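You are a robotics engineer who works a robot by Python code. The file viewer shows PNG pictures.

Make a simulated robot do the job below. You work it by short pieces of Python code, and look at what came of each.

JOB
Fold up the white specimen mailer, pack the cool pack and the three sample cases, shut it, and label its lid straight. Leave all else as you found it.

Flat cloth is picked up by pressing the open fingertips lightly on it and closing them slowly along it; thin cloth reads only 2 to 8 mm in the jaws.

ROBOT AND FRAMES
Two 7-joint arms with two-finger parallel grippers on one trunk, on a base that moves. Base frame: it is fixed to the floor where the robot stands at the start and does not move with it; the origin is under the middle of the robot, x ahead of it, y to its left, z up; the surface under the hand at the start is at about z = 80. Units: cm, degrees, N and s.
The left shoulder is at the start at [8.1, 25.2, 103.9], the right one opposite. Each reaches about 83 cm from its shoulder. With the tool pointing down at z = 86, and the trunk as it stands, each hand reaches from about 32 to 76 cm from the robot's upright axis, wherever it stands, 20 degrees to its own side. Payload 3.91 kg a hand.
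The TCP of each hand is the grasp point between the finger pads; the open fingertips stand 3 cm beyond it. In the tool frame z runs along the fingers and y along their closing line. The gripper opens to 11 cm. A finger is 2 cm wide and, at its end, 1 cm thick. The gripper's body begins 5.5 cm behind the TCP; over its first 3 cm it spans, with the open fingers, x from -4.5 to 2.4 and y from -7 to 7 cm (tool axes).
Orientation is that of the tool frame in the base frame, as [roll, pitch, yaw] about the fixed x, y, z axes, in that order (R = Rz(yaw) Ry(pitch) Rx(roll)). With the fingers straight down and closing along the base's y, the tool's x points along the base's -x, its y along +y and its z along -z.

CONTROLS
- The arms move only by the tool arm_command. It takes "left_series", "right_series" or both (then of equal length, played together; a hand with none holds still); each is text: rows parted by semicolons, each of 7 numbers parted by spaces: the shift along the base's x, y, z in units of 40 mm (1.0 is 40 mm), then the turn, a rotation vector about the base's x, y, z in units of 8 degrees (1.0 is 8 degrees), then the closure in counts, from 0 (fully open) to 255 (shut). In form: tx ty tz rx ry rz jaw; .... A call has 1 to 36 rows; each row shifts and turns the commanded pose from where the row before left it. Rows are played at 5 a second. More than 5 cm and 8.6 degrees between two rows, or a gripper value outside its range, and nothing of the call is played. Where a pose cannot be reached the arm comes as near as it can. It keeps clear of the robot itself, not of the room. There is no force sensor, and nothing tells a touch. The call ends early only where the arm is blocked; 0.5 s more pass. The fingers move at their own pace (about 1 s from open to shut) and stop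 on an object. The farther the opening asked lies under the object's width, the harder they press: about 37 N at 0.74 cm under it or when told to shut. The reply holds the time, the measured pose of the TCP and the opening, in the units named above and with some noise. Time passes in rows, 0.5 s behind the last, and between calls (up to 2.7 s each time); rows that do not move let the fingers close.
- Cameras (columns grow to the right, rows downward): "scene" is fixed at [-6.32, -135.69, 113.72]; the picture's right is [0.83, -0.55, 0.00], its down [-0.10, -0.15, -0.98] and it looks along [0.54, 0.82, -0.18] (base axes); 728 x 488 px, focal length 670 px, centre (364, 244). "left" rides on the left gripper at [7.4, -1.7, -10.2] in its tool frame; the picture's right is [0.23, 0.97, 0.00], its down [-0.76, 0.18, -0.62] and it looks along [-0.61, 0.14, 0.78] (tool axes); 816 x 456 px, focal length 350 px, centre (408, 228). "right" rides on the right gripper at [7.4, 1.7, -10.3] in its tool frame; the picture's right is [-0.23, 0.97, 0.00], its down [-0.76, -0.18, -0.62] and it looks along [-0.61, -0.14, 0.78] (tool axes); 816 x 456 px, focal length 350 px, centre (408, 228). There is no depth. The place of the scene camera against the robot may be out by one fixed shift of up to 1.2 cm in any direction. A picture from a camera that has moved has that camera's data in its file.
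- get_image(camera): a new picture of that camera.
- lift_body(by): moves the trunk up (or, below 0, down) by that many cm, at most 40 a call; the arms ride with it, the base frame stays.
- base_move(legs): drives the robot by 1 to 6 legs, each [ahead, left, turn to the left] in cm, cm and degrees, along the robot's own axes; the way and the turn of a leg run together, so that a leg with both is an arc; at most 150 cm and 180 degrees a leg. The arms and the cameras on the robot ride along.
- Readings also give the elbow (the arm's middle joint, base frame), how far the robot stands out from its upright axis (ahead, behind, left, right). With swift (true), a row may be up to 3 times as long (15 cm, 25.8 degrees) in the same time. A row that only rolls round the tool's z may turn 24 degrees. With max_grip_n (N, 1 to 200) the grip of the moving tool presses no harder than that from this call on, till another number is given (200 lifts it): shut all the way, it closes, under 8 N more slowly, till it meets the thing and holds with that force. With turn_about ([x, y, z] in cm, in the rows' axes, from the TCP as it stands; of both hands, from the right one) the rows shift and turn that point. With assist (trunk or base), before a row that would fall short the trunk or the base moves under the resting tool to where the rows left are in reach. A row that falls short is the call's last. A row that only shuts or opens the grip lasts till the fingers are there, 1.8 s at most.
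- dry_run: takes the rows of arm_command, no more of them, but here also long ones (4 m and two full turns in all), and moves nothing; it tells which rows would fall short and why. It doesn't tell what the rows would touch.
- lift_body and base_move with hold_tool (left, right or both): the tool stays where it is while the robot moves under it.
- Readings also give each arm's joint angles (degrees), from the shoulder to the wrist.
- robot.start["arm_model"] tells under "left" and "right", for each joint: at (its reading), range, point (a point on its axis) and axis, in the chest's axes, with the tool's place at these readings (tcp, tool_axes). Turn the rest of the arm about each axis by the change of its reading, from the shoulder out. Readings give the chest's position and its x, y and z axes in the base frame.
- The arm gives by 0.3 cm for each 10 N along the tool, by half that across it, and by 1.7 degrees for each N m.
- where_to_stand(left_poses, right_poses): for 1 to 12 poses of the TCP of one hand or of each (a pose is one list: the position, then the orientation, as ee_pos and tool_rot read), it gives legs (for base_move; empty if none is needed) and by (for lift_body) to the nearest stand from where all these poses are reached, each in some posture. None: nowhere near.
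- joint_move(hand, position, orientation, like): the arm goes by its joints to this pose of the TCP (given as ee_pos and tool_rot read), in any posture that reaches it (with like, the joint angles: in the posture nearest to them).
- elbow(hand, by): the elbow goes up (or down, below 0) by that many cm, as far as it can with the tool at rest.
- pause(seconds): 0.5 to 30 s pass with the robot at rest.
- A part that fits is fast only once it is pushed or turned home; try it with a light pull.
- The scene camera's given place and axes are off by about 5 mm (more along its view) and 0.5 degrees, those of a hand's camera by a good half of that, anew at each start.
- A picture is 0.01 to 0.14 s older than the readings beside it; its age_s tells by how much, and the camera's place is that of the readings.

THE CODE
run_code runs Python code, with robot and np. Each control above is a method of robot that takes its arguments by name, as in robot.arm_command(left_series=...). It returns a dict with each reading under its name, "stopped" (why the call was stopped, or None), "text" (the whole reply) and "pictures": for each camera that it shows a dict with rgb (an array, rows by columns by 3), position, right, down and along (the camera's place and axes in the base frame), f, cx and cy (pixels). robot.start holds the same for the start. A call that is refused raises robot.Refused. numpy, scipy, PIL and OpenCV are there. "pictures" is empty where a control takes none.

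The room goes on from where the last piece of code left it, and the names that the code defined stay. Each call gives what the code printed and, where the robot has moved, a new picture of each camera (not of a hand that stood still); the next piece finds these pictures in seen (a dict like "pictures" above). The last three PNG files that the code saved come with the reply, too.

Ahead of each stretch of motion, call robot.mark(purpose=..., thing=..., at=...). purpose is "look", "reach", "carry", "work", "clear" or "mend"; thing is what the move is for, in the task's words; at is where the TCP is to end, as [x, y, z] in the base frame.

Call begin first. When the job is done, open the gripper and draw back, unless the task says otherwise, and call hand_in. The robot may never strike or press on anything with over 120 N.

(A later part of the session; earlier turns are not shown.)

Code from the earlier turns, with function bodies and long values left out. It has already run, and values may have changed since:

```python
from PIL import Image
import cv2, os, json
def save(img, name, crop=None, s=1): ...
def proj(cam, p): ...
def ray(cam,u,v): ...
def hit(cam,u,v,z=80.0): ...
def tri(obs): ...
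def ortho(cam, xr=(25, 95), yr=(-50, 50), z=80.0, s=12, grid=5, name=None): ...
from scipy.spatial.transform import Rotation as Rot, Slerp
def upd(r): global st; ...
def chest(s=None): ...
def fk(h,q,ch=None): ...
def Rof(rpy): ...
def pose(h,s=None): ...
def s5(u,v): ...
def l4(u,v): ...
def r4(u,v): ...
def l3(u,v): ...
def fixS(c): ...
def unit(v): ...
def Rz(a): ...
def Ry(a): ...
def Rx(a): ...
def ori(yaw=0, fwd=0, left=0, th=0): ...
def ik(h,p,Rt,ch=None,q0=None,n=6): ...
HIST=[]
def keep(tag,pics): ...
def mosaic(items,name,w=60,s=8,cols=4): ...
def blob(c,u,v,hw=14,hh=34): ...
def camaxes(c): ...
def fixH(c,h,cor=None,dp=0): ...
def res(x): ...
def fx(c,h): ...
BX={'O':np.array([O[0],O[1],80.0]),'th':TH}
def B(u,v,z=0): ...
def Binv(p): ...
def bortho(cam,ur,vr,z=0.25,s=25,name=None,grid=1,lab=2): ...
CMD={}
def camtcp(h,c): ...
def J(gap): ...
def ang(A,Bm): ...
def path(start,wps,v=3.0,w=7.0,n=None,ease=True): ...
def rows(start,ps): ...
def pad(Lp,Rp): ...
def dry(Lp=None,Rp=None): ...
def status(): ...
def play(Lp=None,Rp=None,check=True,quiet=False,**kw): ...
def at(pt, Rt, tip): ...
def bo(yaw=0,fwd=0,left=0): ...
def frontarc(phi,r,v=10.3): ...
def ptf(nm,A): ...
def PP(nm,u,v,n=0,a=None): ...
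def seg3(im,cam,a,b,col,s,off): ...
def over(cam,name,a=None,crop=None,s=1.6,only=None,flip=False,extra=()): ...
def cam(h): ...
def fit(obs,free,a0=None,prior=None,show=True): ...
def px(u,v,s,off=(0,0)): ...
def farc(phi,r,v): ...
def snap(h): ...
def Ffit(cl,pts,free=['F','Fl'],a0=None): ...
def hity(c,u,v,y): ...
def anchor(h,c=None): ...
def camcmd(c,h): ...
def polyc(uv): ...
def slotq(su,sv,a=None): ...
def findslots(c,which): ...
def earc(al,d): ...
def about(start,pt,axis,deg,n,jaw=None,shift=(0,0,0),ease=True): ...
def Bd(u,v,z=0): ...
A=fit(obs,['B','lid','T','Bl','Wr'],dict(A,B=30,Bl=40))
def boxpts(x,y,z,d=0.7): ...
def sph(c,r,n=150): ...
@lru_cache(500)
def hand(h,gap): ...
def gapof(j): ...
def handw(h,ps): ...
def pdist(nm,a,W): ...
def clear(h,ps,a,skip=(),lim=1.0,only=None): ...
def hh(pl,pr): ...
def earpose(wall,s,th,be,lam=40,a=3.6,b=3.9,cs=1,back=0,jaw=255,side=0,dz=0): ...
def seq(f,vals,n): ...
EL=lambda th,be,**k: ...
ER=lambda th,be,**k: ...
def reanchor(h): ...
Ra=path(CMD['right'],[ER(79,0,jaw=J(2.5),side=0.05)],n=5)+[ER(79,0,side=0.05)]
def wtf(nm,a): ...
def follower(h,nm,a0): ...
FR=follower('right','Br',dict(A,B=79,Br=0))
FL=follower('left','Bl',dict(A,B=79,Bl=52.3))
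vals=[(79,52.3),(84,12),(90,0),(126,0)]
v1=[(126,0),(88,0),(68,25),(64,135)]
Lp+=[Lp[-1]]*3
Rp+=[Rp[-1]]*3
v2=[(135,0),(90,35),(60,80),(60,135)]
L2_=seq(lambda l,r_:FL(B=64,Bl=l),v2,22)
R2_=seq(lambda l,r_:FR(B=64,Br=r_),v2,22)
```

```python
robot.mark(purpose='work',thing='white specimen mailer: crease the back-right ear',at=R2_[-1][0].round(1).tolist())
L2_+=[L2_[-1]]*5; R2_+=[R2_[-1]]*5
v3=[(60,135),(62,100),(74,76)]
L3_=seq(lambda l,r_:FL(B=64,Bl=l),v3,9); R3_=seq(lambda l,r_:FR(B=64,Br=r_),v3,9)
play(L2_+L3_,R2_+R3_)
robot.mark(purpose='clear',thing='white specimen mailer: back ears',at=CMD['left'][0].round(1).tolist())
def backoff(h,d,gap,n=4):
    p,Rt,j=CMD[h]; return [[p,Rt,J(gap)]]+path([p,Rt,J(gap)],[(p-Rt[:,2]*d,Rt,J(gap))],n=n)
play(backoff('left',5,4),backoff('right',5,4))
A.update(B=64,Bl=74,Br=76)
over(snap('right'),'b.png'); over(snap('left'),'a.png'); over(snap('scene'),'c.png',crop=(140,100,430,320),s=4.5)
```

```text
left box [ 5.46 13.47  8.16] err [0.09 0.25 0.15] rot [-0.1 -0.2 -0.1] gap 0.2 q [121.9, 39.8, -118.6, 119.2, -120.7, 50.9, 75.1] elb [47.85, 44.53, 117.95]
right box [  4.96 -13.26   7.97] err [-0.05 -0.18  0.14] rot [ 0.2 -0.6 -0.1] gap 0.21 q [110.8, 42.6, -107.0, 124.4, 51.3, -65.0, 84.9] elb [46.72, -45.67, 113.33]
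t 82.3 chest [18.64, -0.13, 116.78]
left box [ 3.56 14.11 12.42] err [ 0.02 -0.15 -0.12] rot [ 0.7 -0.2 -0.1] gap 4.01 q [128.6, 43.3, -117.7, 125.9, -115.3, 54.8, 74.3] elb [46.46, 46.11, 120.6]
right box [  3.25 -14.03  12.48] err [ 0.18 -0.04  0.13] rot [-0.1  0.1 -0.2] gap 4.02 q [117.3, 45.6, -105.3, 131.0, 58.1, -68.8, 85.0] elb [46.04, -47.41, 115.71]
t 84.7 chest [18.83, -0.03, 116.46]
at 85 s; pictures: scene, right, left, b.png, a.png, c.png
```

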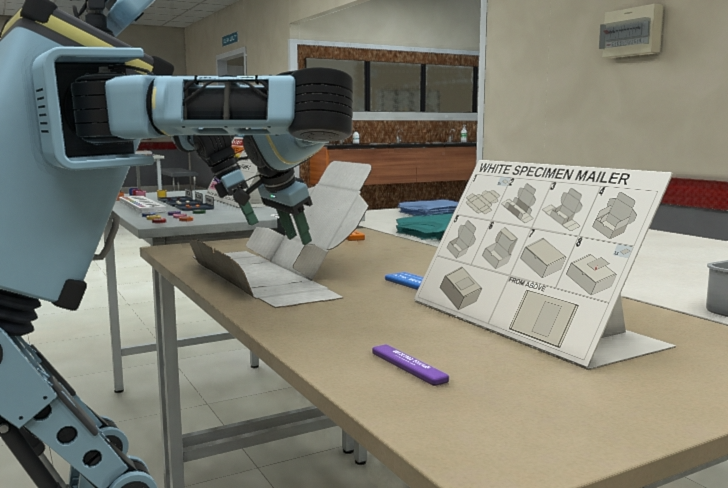

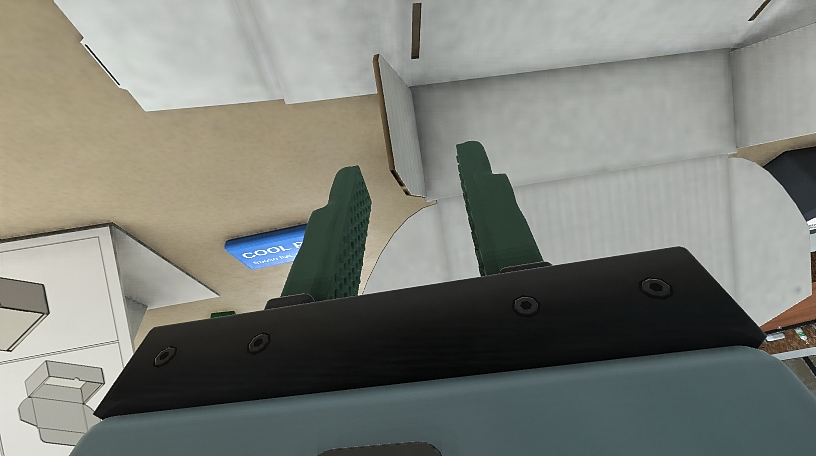

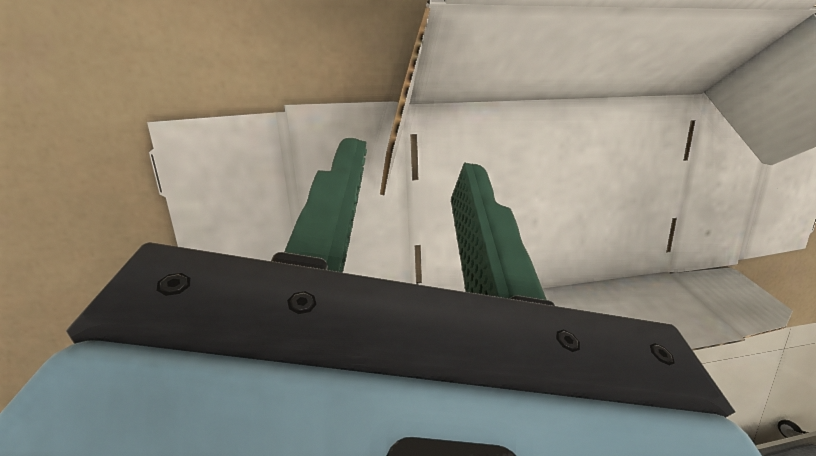

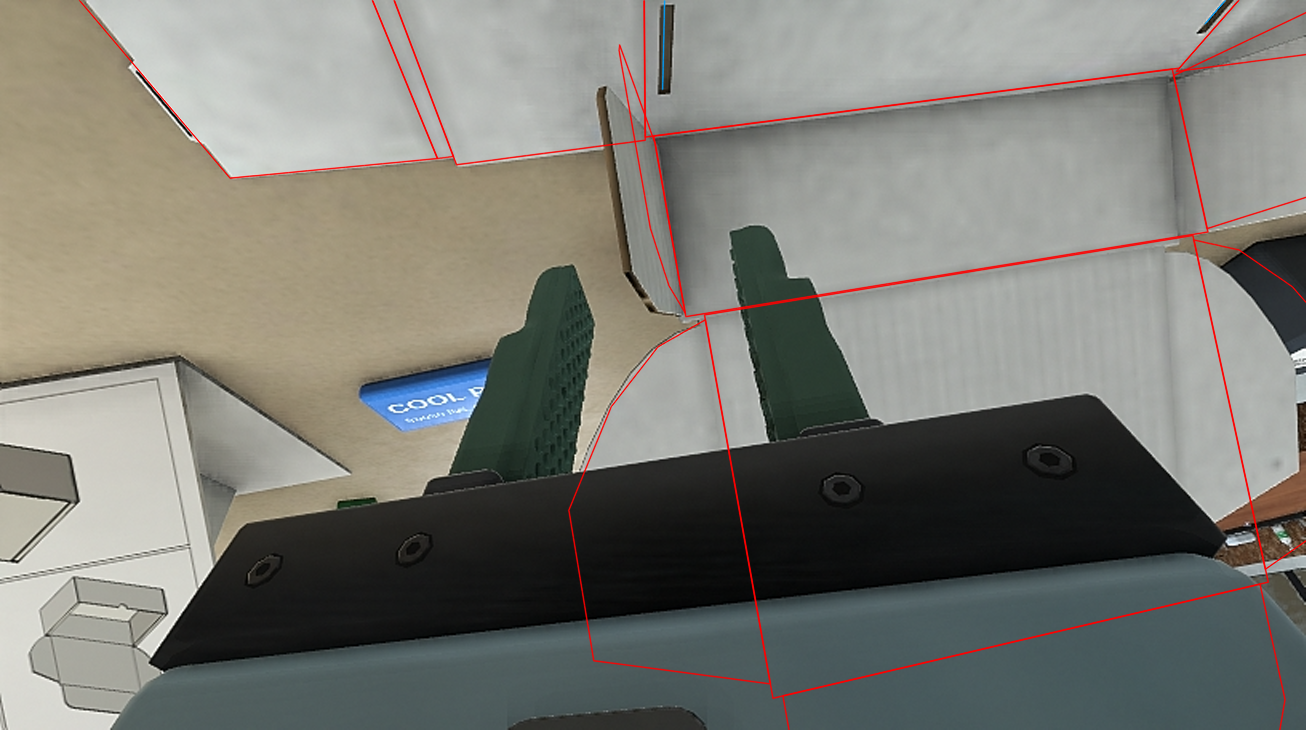

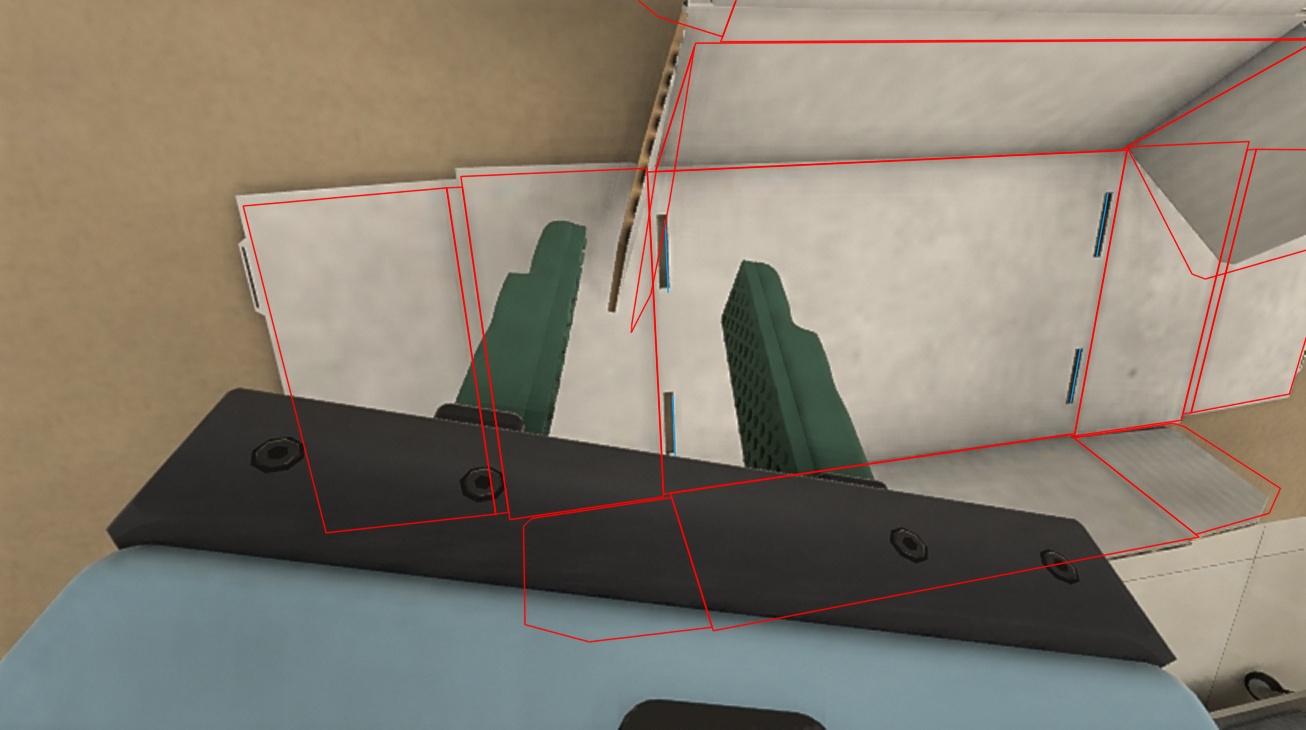

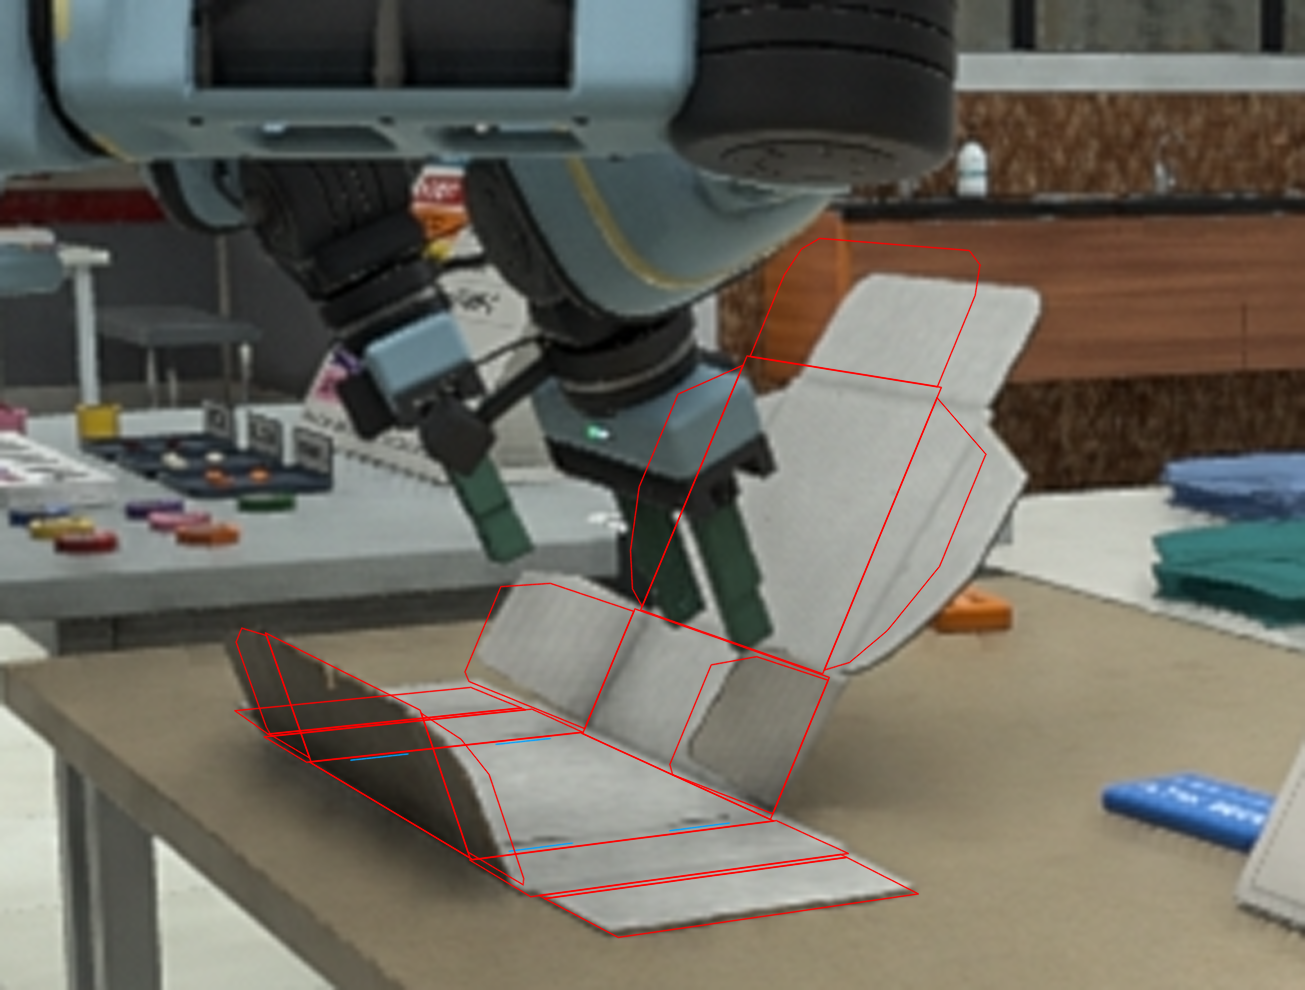

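```python
keep('bears',seen)
for h in('left','right'): reanchor(h)
cl,cr,cs=camcmd(seen['left'],'left'),camcmd(seen['right'],'right'),cam('scene'); so=(140,100)
obs=findslots(cl,[(1,1),(1,-1),(-1,-1)])+[(cl,'Il',(7.05,27.5),px(236,196,1.6)),(cr,'Ir',(7.05,-27.5),px(231,178,1.6)),(cr,'base',(5.6,-11.38),px(666,93,1.6)),
(cs,'T',(36.6,-9.8),px(1038,292,4.5,so)),(cs,'Wr',(27.3,-17.45),px(1027,476,4.5,so)),(cs,'lid',(30.15,-10.95),px(990,411,4.5,so)),
(cr,'Br',(8.1,-18.8),px(606,88,1.6)),(cr,'Br',(13.3,-18.9),px(630,270,1.6)),(cr,'Br',(14.5,-16.5),px(655,309,1.6)),(cl,'Br',(8.1,-18.8),px(1226,264,1.6)),(cl,'Bl',(8.1,18.8),px(614,310,1.6)),(cs,'Bl',(8.1,18.8),px(477,655,4.5,so)),(cr,'lid',(15.05,10.95),px(1166,250,1.6)),(cr,'lid',(15.05,-10.95),px(698,320,1.6))]
A=fit(obs,['x','y','th','B','lid','Bl','Br'],dict(A,B=57,Bl=70,Br=70))
over(cr,'b.png'); over(cl,'a.png'); over(cs,'c.png',crop=(140,100,430,320),s=4.5)
```

```text
left reading [60.81 13.72 92.42] cam [60.79 13.98 92.5 ] fk [60.78 13.88 92.37] old [60.79 13.87 92.54]
  rot [ 0.64 -0.2  -0.08]
right reading [ 58.72 -14.34  92.48] cam [ 58.68 -14.32  92.42] fk [ 58.59 -14.3   92.34] old [ 58.54 -14.3   92.35]
  rot [-0.09  0.11 -0.14]
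(1, 1) shift [-1.2 -3.9] area 296 267
(1, -1) shift [ 0.2 -0.8] area 196 171
(-1, -1) shift [-0.9 -0. ] area 153 135
{'x': 56.6, 'y': -0.05, 'th': -4.02, 'B': 56.99, 'lid': 0.05, 'Bl': 69.59, 'Br': 70.86} res [ 0.  -0.5 -0.6 -1.1 -0.  -1.4 -0.6 -0.8 -0.2 -0.1 -1.8 -0.1 -0.3  1.3
 -0.2  0.  -0.8  0.3 -1.2 -1.1  1.4  0.2  0.5  0.7  1.2 -0.4 -0.3  1.5
 -0.   1.4 -0.9 -3.3  0.7 -1. ]
at 85 s; pictures: b.png, a.png, c.png
```

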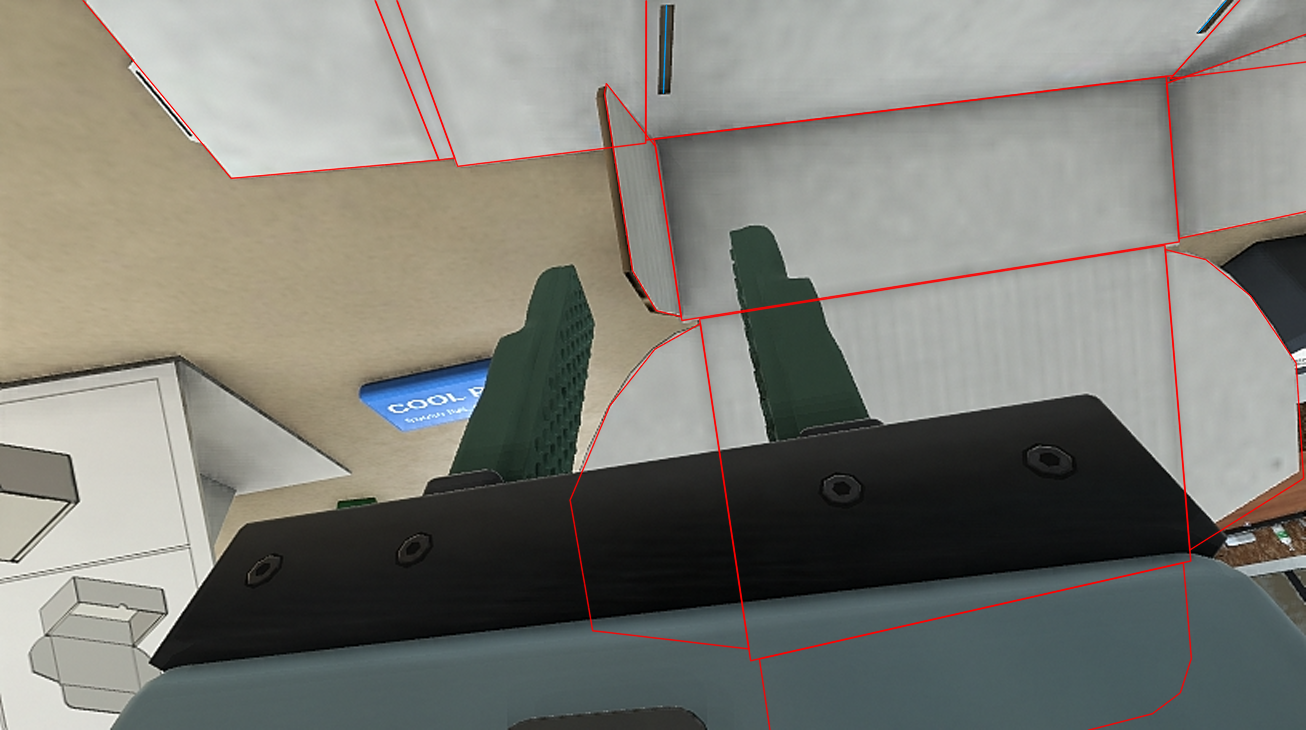

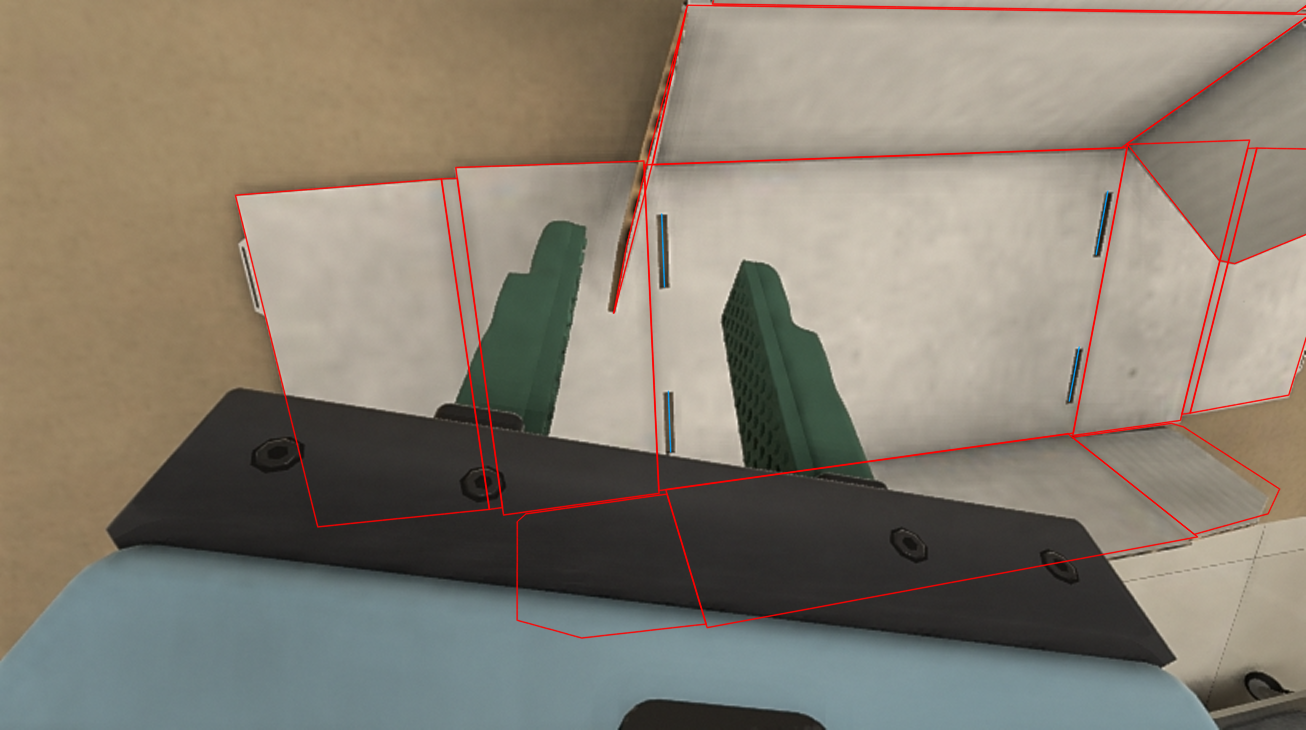

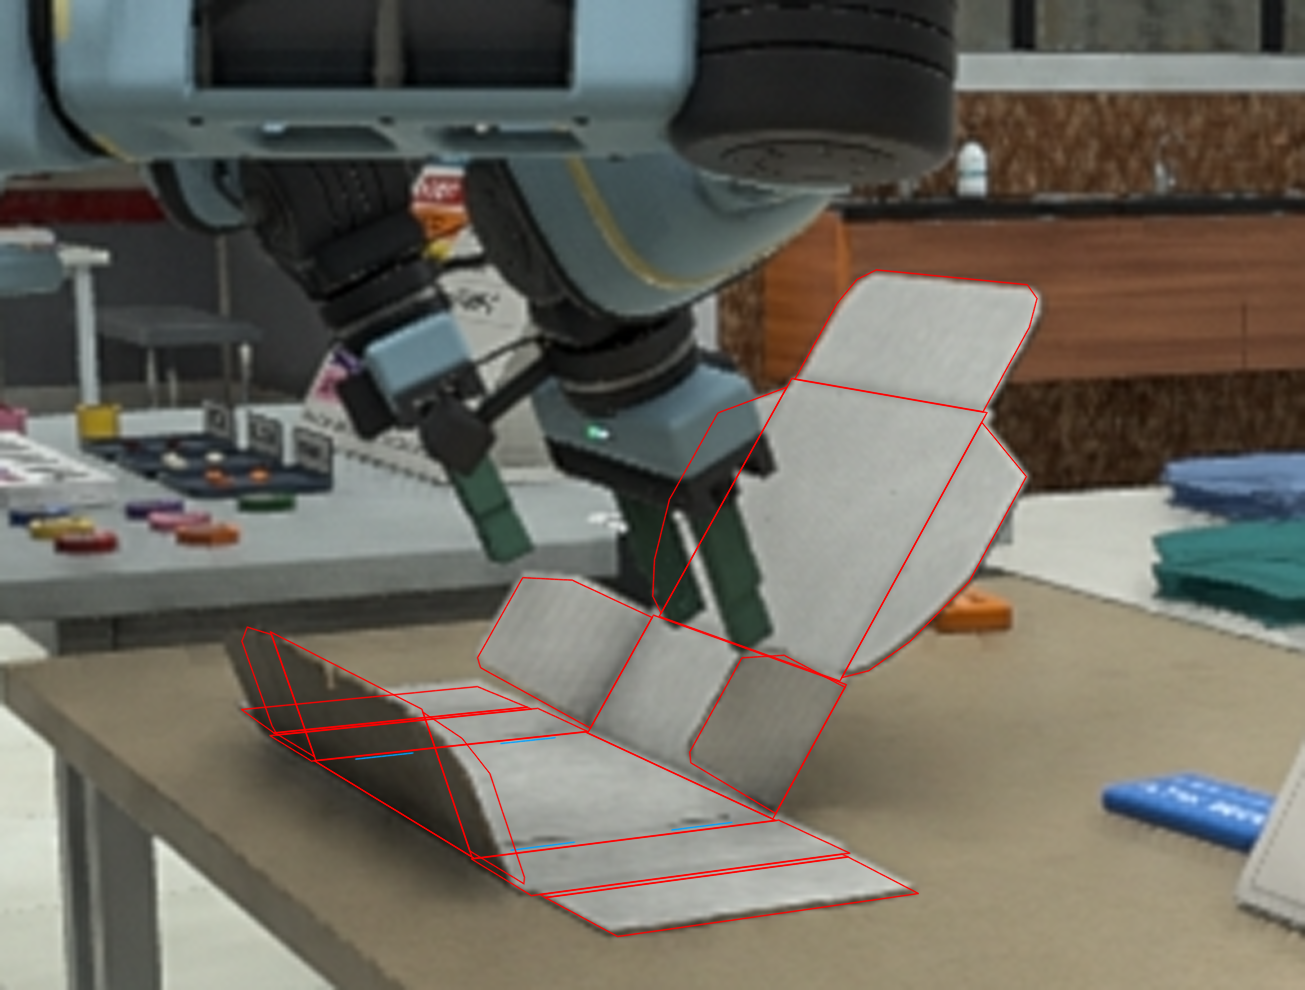

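```python
A=fit([(cl,'Fr',(-13.3,-18.9),px(1259,522,1.6)),(cl,'Fr',(-8.3,-18.9),px(1180,424,1.6)),(cl,'F',[(-15,-11),(-15,11)],px(1150,553,1.6)),(cs,'Fl',(-14.5,16.5),px(232,630,4.5,so)),(cs,'Fl',(-13.3,18.9),px(226,645,4.5,so)),(cs,'F',(-15,1.1),px(326,665,4.5,so))],['F','Fr','Fl'],dict(A,F=71))
def FE(s,th,be,**k):
    k.setdefault('lam',88); k.setdefault('a',4.3); k.setdefault('b',3.6)
    return earpose(-1,s,th,be,cs=1,**k)
F0=A['F']
pl=FE(1,F0,-4,back=5,jaw=J(4)); pr=FE(-1,F0,-4,back=5,jaw=J(4))
print(pl[1].round(2),Binv(pl[0]),pr[1].round(2))
Lp=path(CMD['left'],[pl],w=7.5); Rp=path(CMD['right'],[pr],w=7.5); n=max(len(Lp),len(Rp))
Lp=path(CMD['left'],[pl],n=n); Rp=path(CMD['right'],[pr],n=n)
Lq=path(pl,[FE(1,F0,-4,jaw=J(3))],n=4); Rq=path(pr,[FE(-1,F0,-4,jaw=J(3))],n=4)
vals=[(F0,-4),(80,40),(80,146)]
Lr=seq(lambda t,b:FE(1,t,b),vals,22); Rr=seq(lambda t,b:FE(-1,t,b),vals,22)
print(n,dry(Lp+Lq,Rp+Rq)); print(dry(Lp+Lq+Lr,Rp+Rq+Rr))
print([hh(a,b) for a,b in zip(Lp+Lr,Rp+Rr)][::2])
for ps in Lp: 
    c=clear('left',ps,A)
    if c: print('L',c)
for ps in Rp: 
    c=clear('right',ps,A)
    if c: print('R',c)
for be in(40,70,90,120,146): print(be,clear('left',FE(1,80,be),dict(A,F=80,Fl=be,Fr=be),skip=[('f','Fl')]))
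```

```text
{'F': 66.01, 'Fr': -4.25, 'Fl': -0.22} res [  1.5 -11.1  -2.5   6.2  -1.5  -0.1   0.9   0.6   0.4  -2.2   1.6]
[[-0.02 -0.91  0.41]
 [-1.   -0.01 -0.06]
 [ 0.06 -0.41 -0.91]] [-12.60595516  16.26804128  10.53871869] [[ 0.12  0.9   0.41]
 [ 0.99 -0.13  0.01]
 [ 0.06  0.41 -0.91]]
15 left hand would fall short: row 10, 11, 12, 13, 14, 15 (row 10: joint 4 at its end (1 is at the shoulder); short by 1.0 cm and 4.0 degrees; the last pose is in reach with the trunk moved by 5.0 cm; with assist the robot looks for a place from which the rows are in reach)
right hand would fall short: row 7, 8, 9, 10, 11, 12, 13, 14, 15 (row 7: joint 4 at its end (1 is at the shoulder); short by 0.6 cm and 3.0 degrees; the last pose is in reach with the trunk moved by 5.0 cm; with assist the robot looks for a place from which the rows are in reach)
left hand would fall short: row 9, 10, 11, 12, 13, 14, 15, 16, 17, 18, 19 (row 9: joint 4 at its end (1 is at the shoulder); short by 1.0 cm and 4.0 degrees; another posture of the arm reaches the last pose; with assist the robot looks for a place from which the rows are in reach)
right hand would fall short: row 6, 7, 8, 9, 10, 11, 12, 13, 14, 15, 16, 17, 18, 19 (row 6: joint 4 at its end (1 is at the shoulder); short by 0.5 cm and 3.0 degrees; another posture of the arm reaches the last pose; with assist the robot looks for a place from which the rows are in reach)
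[19.2, 19.5, 19.6, 19.0, 17.9, 15.0, 13.6, 13.3, 12.3, 11.8, 11.7, 12.1, 13.0, 11.9, 9.5, 7.0, 4.6, 2.6, 1.5]
L [('f+', 'Fl', 0.7)]
L [('f+', 'Fl', 0.7)]
R [('f-', 'Fr', 0.9)]
R [('f-', 'Fr', 0.6)]
40 []
70 []
90 []
120 []
146 [('f-', 'F', 0.5)]
at 85 s; pictures: scene
```

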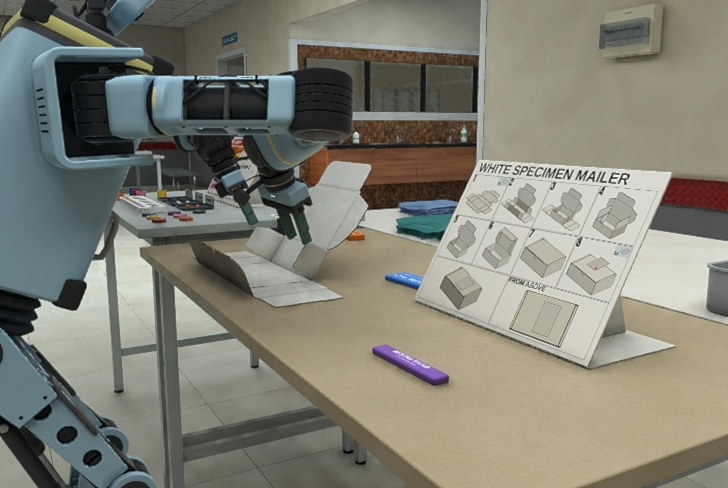

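```python
tiles=[]
for tag,pics,s_ in HIST:
    if tag in('f70','ffree','adv','b82','b80','bears') and 'scene' in pics:
        im=cv2.resize(pics['scene']['rgb'][230:305,180:270].astype(np.uint8),None,fx=5.5,fy=5.5,interpolation=cv2.INTER_CUBIC)
        for x in range(0,90,10): cv2.line(im,(int(x*5.5),0),(int(x*5.5),im.shape[0]),(255,0,0),1)
        cv2.putText(im,tag+' %.0f'%s_['time'],(5,400),0,0.8,(255,255,0),2); tiles.append(im)
Image.fromarray(np.vstack([np.hstack(tiles[:3]),np.hstack(tiles[3:6])])).save('a.png')
over(cl,'b.png',crop=(620,230,816,380),s=6,only=['F','Fr']); over(cl,'c.png',dict(A,F=72,Fr=-4),crop=(620,230,816,380),s=6,only=['F','Fr'])
```

```text
at 85 s; pictures: a.png, b.png, c.png
```

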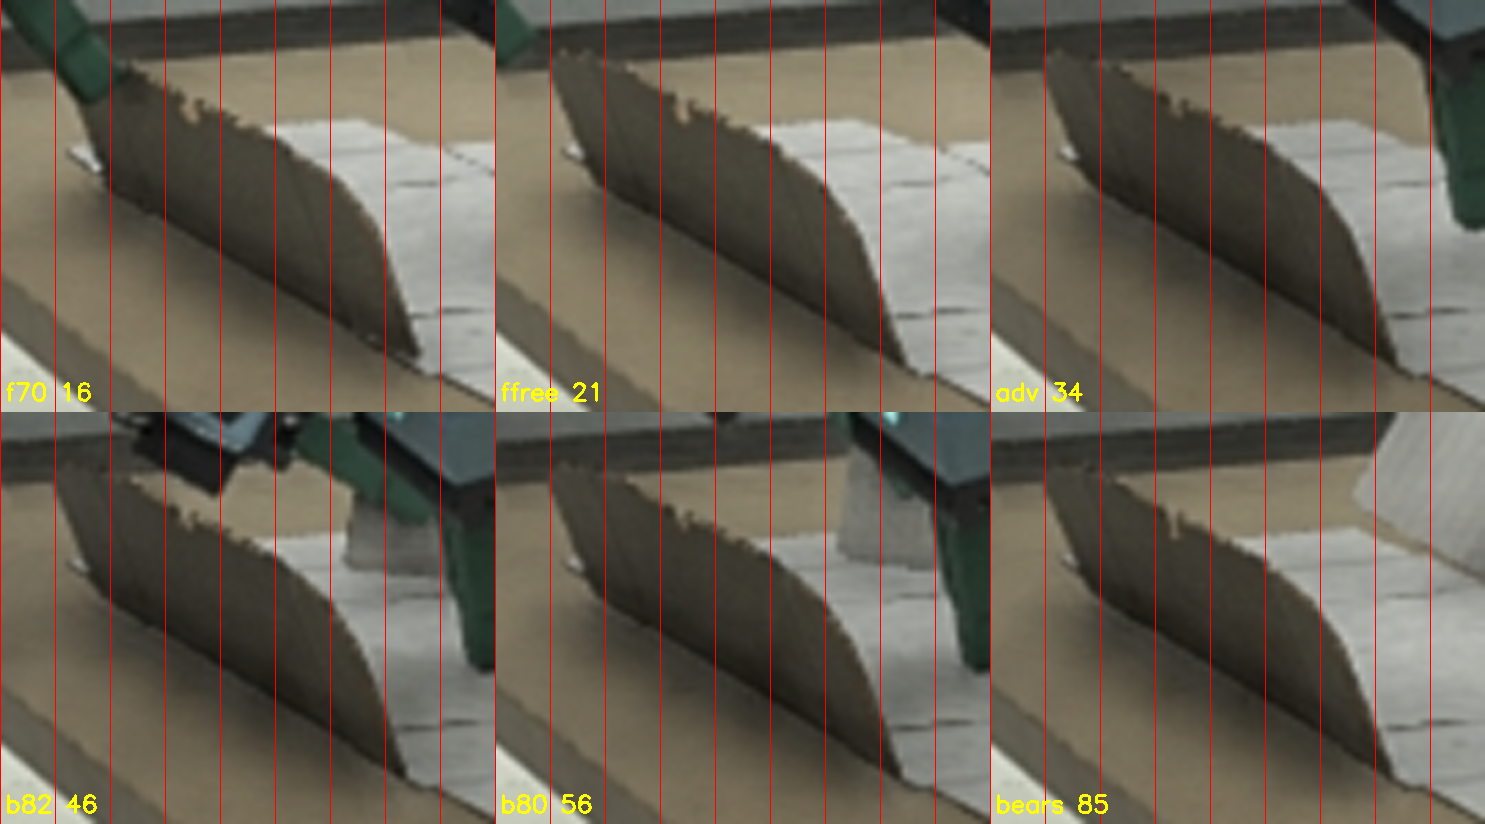

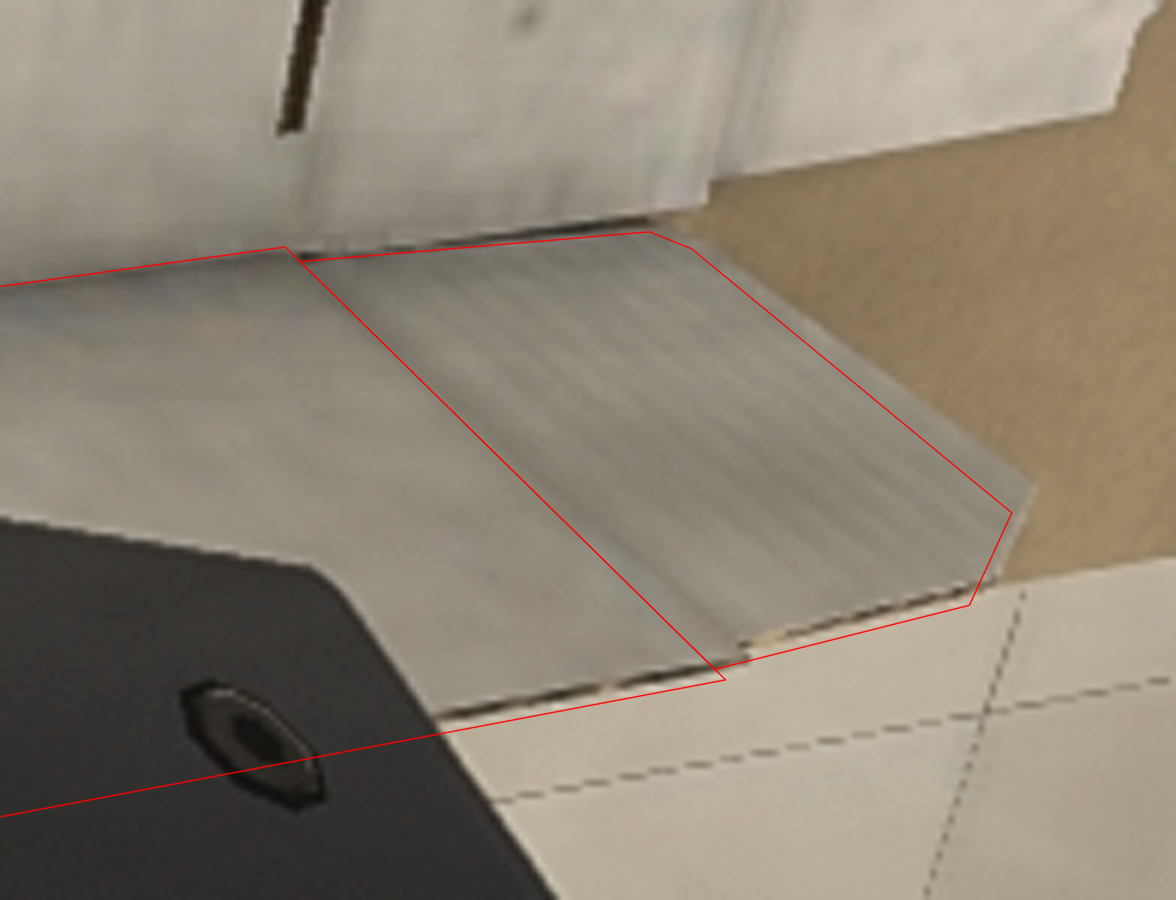

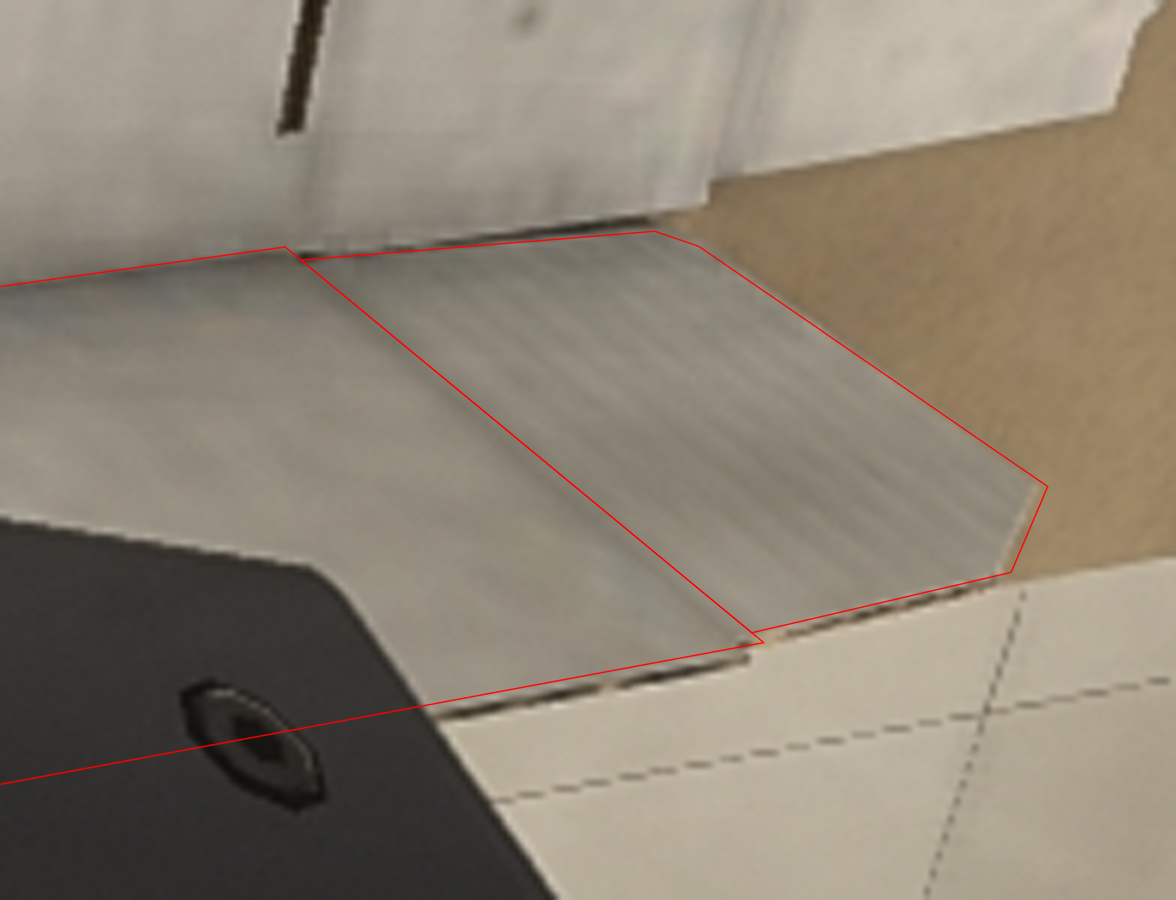

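```python
A.update(F=70.5,Fl=-3,Fr=-3); F0=70.5
def tryplan(lam,csl,csr,bmax=145,show=True):
    FEl=lambda t,b,**k: earpose(-1,1,t,b,lam=lam,a=3.9,b=3.8,cs=csl,**k)
    FEr=lambda t,b,**k: earpose(-1,-1,t,b,lam=lam,a=3.9,b=3.8,cs=csr,**k)
    pl=FEl(F0,-3,back=5,jaw=J(4)); pr=FEr(F0,-3,back=5,jaw=J(4))
    n=max(len(path(CMD['left'],[pl],w=7.5)),len(path(CMD['right'],[pr],w=7.5)))
    Lp=path(CMD['left'],[pl],n=n)+path(pl,[FEl(F0,-3,jaw=J(3))],n=4); Rp=path(CMD['right'],[pr],n=n)+path(pr,[FEr(F0,-3,jaw=J(3))],n=4)
    vals=[(F0,-3,-3),(76,bmax,70),(76,70,bmax)]
    Lr=seq(lambda t,a,b:FEl(t,a),vals,32); Rr=seq(lambda t,a,b:FEr(t,b),vals,32)
    print(lam,csl,csr,n,dry(Lp+Lr,Rp+Rr)[:420]); print('   hh',min(hh(a,b) for a,b in zip(Lr,Rr)))
    for be in(70,110,bmax): print('   ',be,clear('left',FEl(76,be),dict(A,F=76,Fl=be,Fr=70),skip=[('f','Fl')]),clear('right',FEr(76,be),dict(A,F=76,Fr=be,Fl=70),skip=[('f','Fr')]))
for lam in(50,65):
    for c in(1,-1): tryplan(lam,c,c)
```

```text
50 1 1 16 right hand would fall short: row 8, 9, 10, 11, 12, 13, 14, 15 (row 8: joint 4 at its end (1 is at the shoulder); short by 1.0 cm and 6.0 degrees; another posture of the arm reaches the last pose; with assist the robot looks for a place from which the rows are in reach)
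   hh 0.2
    70 [] []
    110 [] []
    145 [] []
50 -1 -1 16 right hand would fall short: row 5, 6, 7, 8, 9, 10, 11, 12, 13, 14, 15 (row 5: joint 4 at its end (1 is at the shoulder); short by 1.0 cm and 4.0 degrees; another posture of the arm reaches the last pose; with assist the robot looks for a place from which the rows are in reach)
   hh 0.2
    70 [] []
    110 [] []
    145 [] []
65 1 1 15 left hand would fall short: row 7, 8, 9, 10, 11, 12, 13 (row 7: joint 4 at its end (1 is at the shoulder); short by 0.5 cm and 2.0 degrees; another posture of the arm reaches the last pose; with assist the robot looks for a place from which the rows are in reach)
right hand would fall short: row 6, 7, 8, 9, 10, 11, 12, 13, 14, 15, 16, 17 (row 6: joint 4 at its end (1 is at the shoulder); short by 0.4 cm and 2.0 degre
   hh 2.0
    70 [] []
    110 [] []
    145 [('f-', 'F', 1.0)] [('f+', 'F', 1.0)]
65 -1 -1 16 left hand would fall short: row 9, 10, 11, 12, 13 (row 9: joint 4 at its end (1 is at the shoulder); short by 1.3 cm and 7.0 degrees; another posture of the arm reaches the last pose; with assist the robot looks for a place from which the rows are in reach)
right hand would fall short: row 5, 6, 7, 8, 9, 10, 11, 12, 13, 14, 15, 16, 17 (row 5: joint 4 at its end (1 is at the shoulder); short by 0.4 cm and 1.0 degrees;
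   hh 1.9
    70 [] []
    110 [] []
    145 [('f+', 'F', 1.0)] [('f-', 'F', 1.0)]
at 85 s; pictures: scene
```

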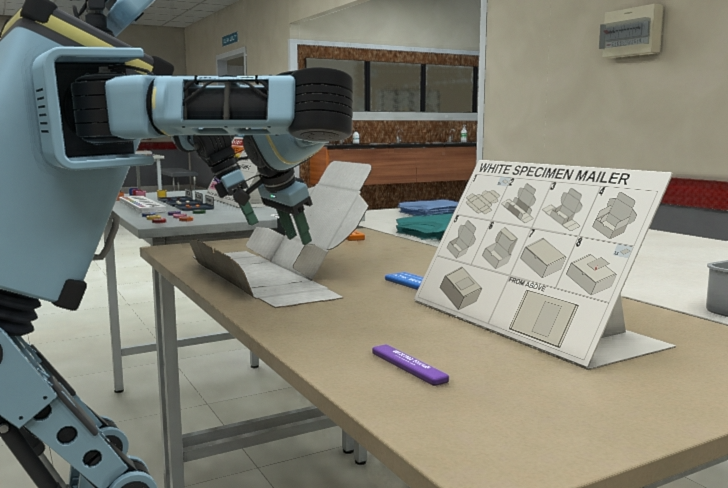

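```python
robot.mark(purpose='reach',thing='white specimen mailer: front ears',at=(CMD['left'][0]-[6,0,0]).round(1).tolist())
r=upd(robot.base_move(legs=[[-6,0,0]])); print(r['stopped'],r['robot x, y, heading'])
for h in('left','right'): reanchor(h)
def snapc(h): return camcmd(robot.get_image(camera=h)['pictures'][h],h)
cl,cr=snapc('left'),snapc('right')
over(cl,'a.png'); over(cr,'b.png')
for lam in(55,65):
    for c in(1,-1): tryplan(lam,c,c)
```

```text
None [8.64, 0.07, -0.2]
left reading [54.58 13.9  92.5 ] cam [54.68 13.89 92.59] fk [54.57 13.95 92.32] old [60.79 13.86 92.43]
  rot [-0.06  0.29  0.04]
right reading [ 52.41 -14.33  92.51] cam [ 52.4  -14.2   92.58] fk [ 52.4  -14.25  92.33] old [ 58.66 -14.32  92.41]
  rot [ 0.03 -0.07  0.  ]
55 1 1 16 every row is in reach
   hh 0.2
    70 [] []
    110 [] []
    145 [] []
55 -1 -1 16 every row is in reach
   hh 0.1
    70 [] []
    110 [] []
    145 [] []
65 1 1 15 right hand would fall short: row 10, 11 (row 10: joint 4 at its end (1 is at the shoulder); short by 1.0 cm and 8.0 degrees; another posture of the arm reaches the last pose; with assist the robot looks for a place from which the rows are in reach)
   hh 2.0
    70 [] []
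    110 [] []
    145 [('f-', 'F', 1.0)] [('f+', 'F', 1.0)]
65 -1 -1 16 right hand would fall short: row 9, 10, 11, 12 (row 9: joint 4 at its end (1 is at the shoulder); short by 0.8 cm and 5.0 degrees; another posture of the arm reaches the last pose; with assist the robot looks for a place from which the rows are in reach)
   hh 1.9
    70 [] []
    110 [] []
    145 [('f+', 'F', 1.0)] [('f-', 'F', 1.0)]
at 86 s; pictures: scene, right, left, a.png, b.png
```

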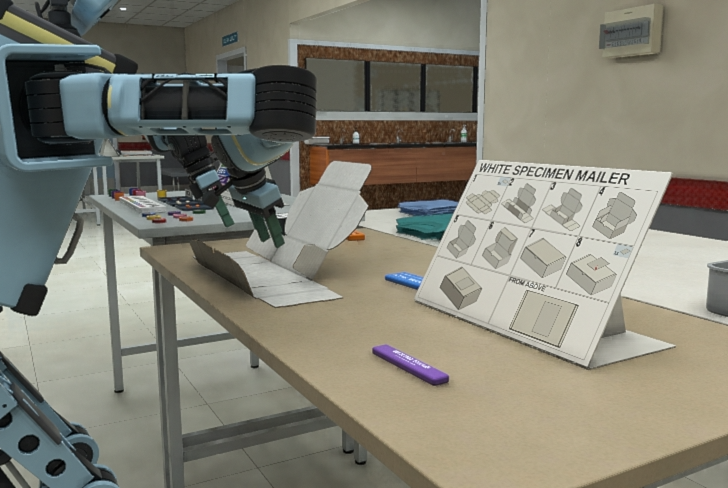

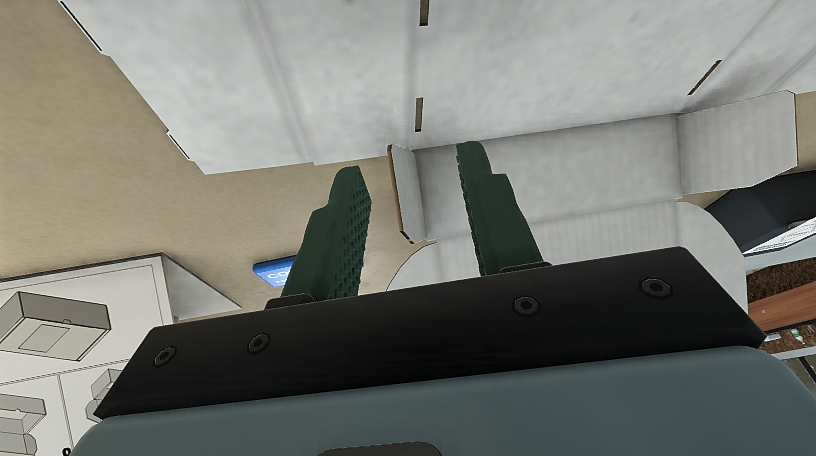

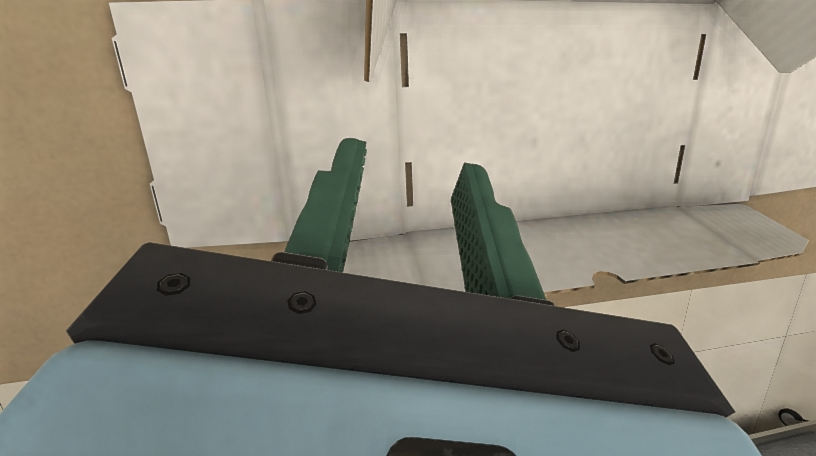

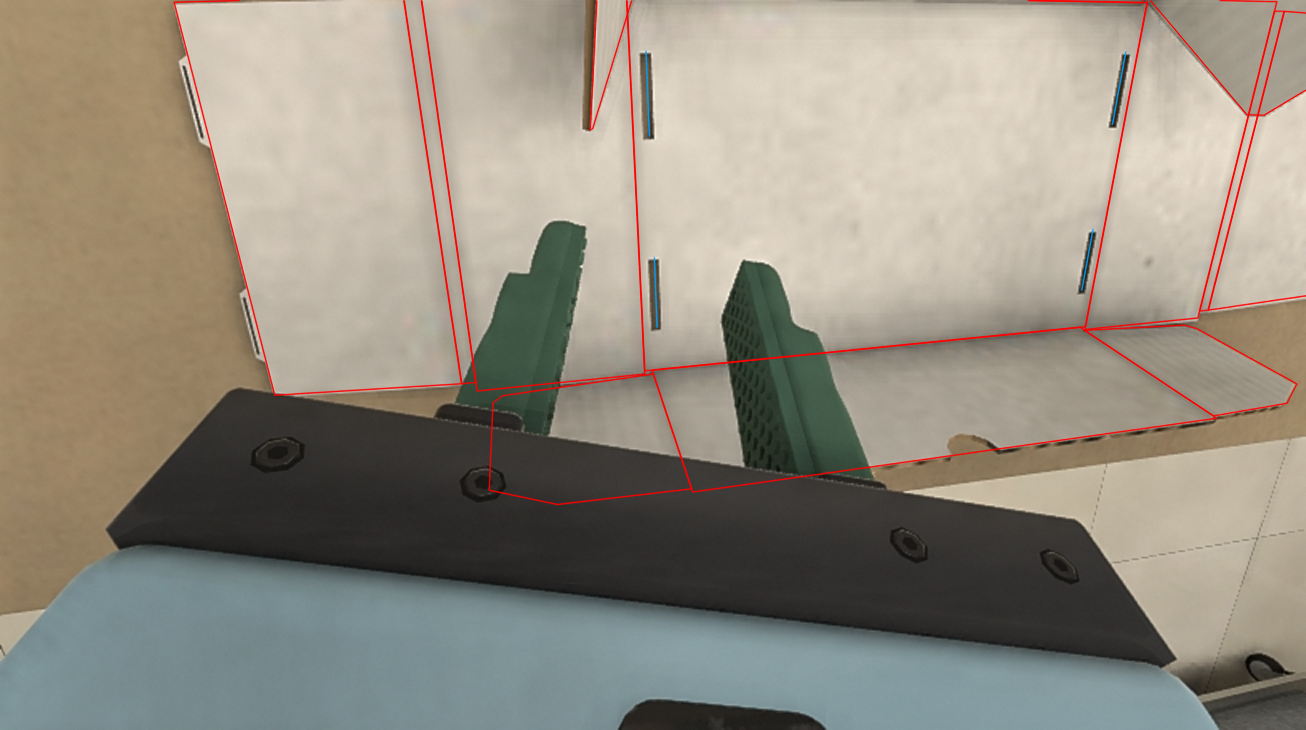

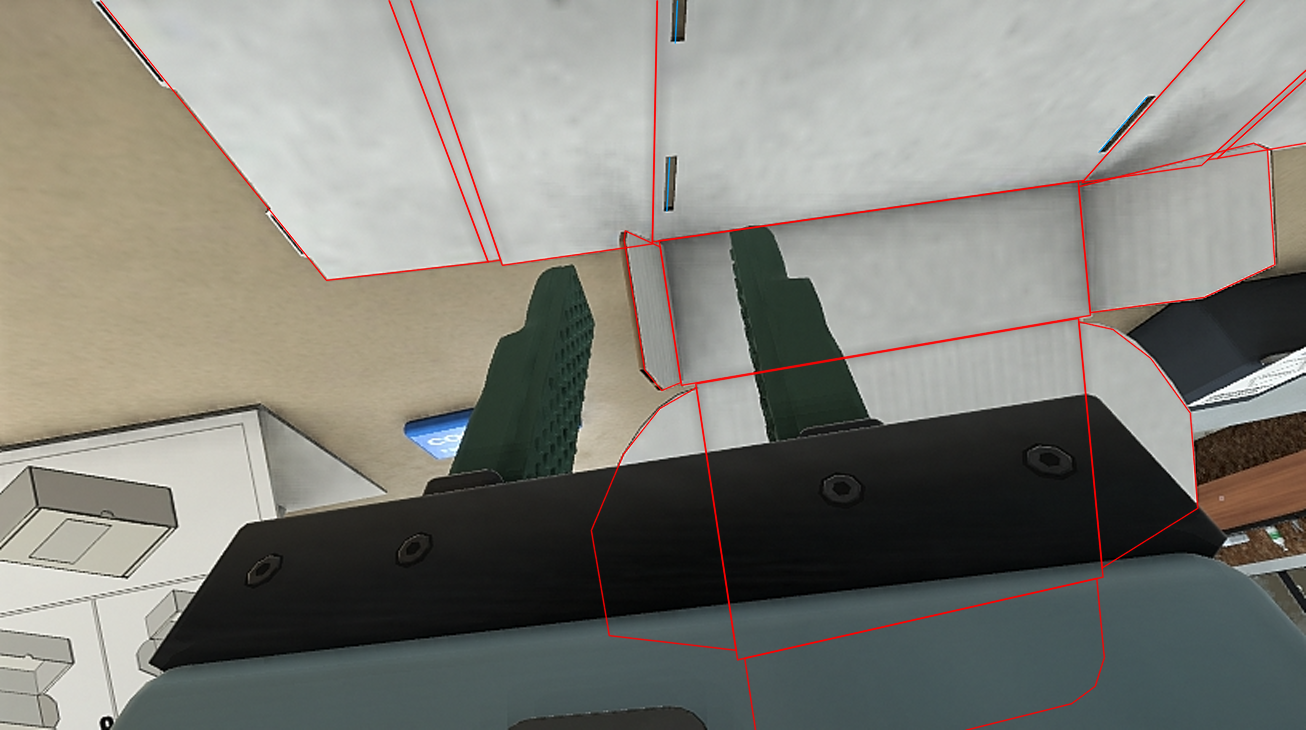

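```python
lam=59
FEl=lambda t,b,**k: earpose(-1,1,t,b,lam=lam,a=3.9,b=3.8,cs=1,**k)
FEr=lambda t,b,**k: earpose(-1,-1,t,b,lam=lam,a=3.9,b=3.8,cs=1,**k)
print([(b,hh(FEl(74,b),FEr(74,142))) for b in(30,40,50,60)])
pl=FEl(F0,-3,back=5,jaw=J(4)); pr=FEr(F0,-3,back=5,jaw=J(4))
def vias(h,tgt,off):
    p,Rt,j=CMD[h]; Rm=Slerp([0,1],Rot.from_matrix([Rt,tgt[1]]))(0.5).as_matrix()
    return [(p+tgt[0])/2+off,Rm,(j+tgt[2])/2]
Lp=path(CMD['left'],[vias('left',pl,Bd(1,2,1.2)),pl],n=16)+path(pl,[FEl(F0,-3,jaw=J(2.5))],n=4)+[FEl(F0,-3)]
Rp=path(CMD['right'],[vias('right',pr,Bd(1.5,-3,1.2)),pr],n=16)+path(pr,[FEr(F0,-3,jaw=J(2.5))],n=4)+[FEr(F0,-3)]
for i,(a_,b_) in enumerate(zip(Lp,Rp)):
    c=clear('left',a_,A,skip=[('f','Fl')] if i>15 else []),clear('right',b_,A,skip=[('f','Fr')] if i>15 else [])
    if c[0] or c[1]: print(i,c)
print(min(hh(a_,b_) for a_,b_ in zip(Lp,Rp)),dry(Lp,Rp))
```

```text
[(30, 6.6), (40, 5.8), (50, 5.0), (60, 4.3)]
20.2 right hand would fall short: row 16 (row 16: joint 4 at its end (1 is at the shoulder); short by 0.4 cm and 2.0 degrees; another posture of the arm reaches the last pose; with assist the robot looks for a place from which the rows are in reach)
at 86 s; pictures: scene
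```

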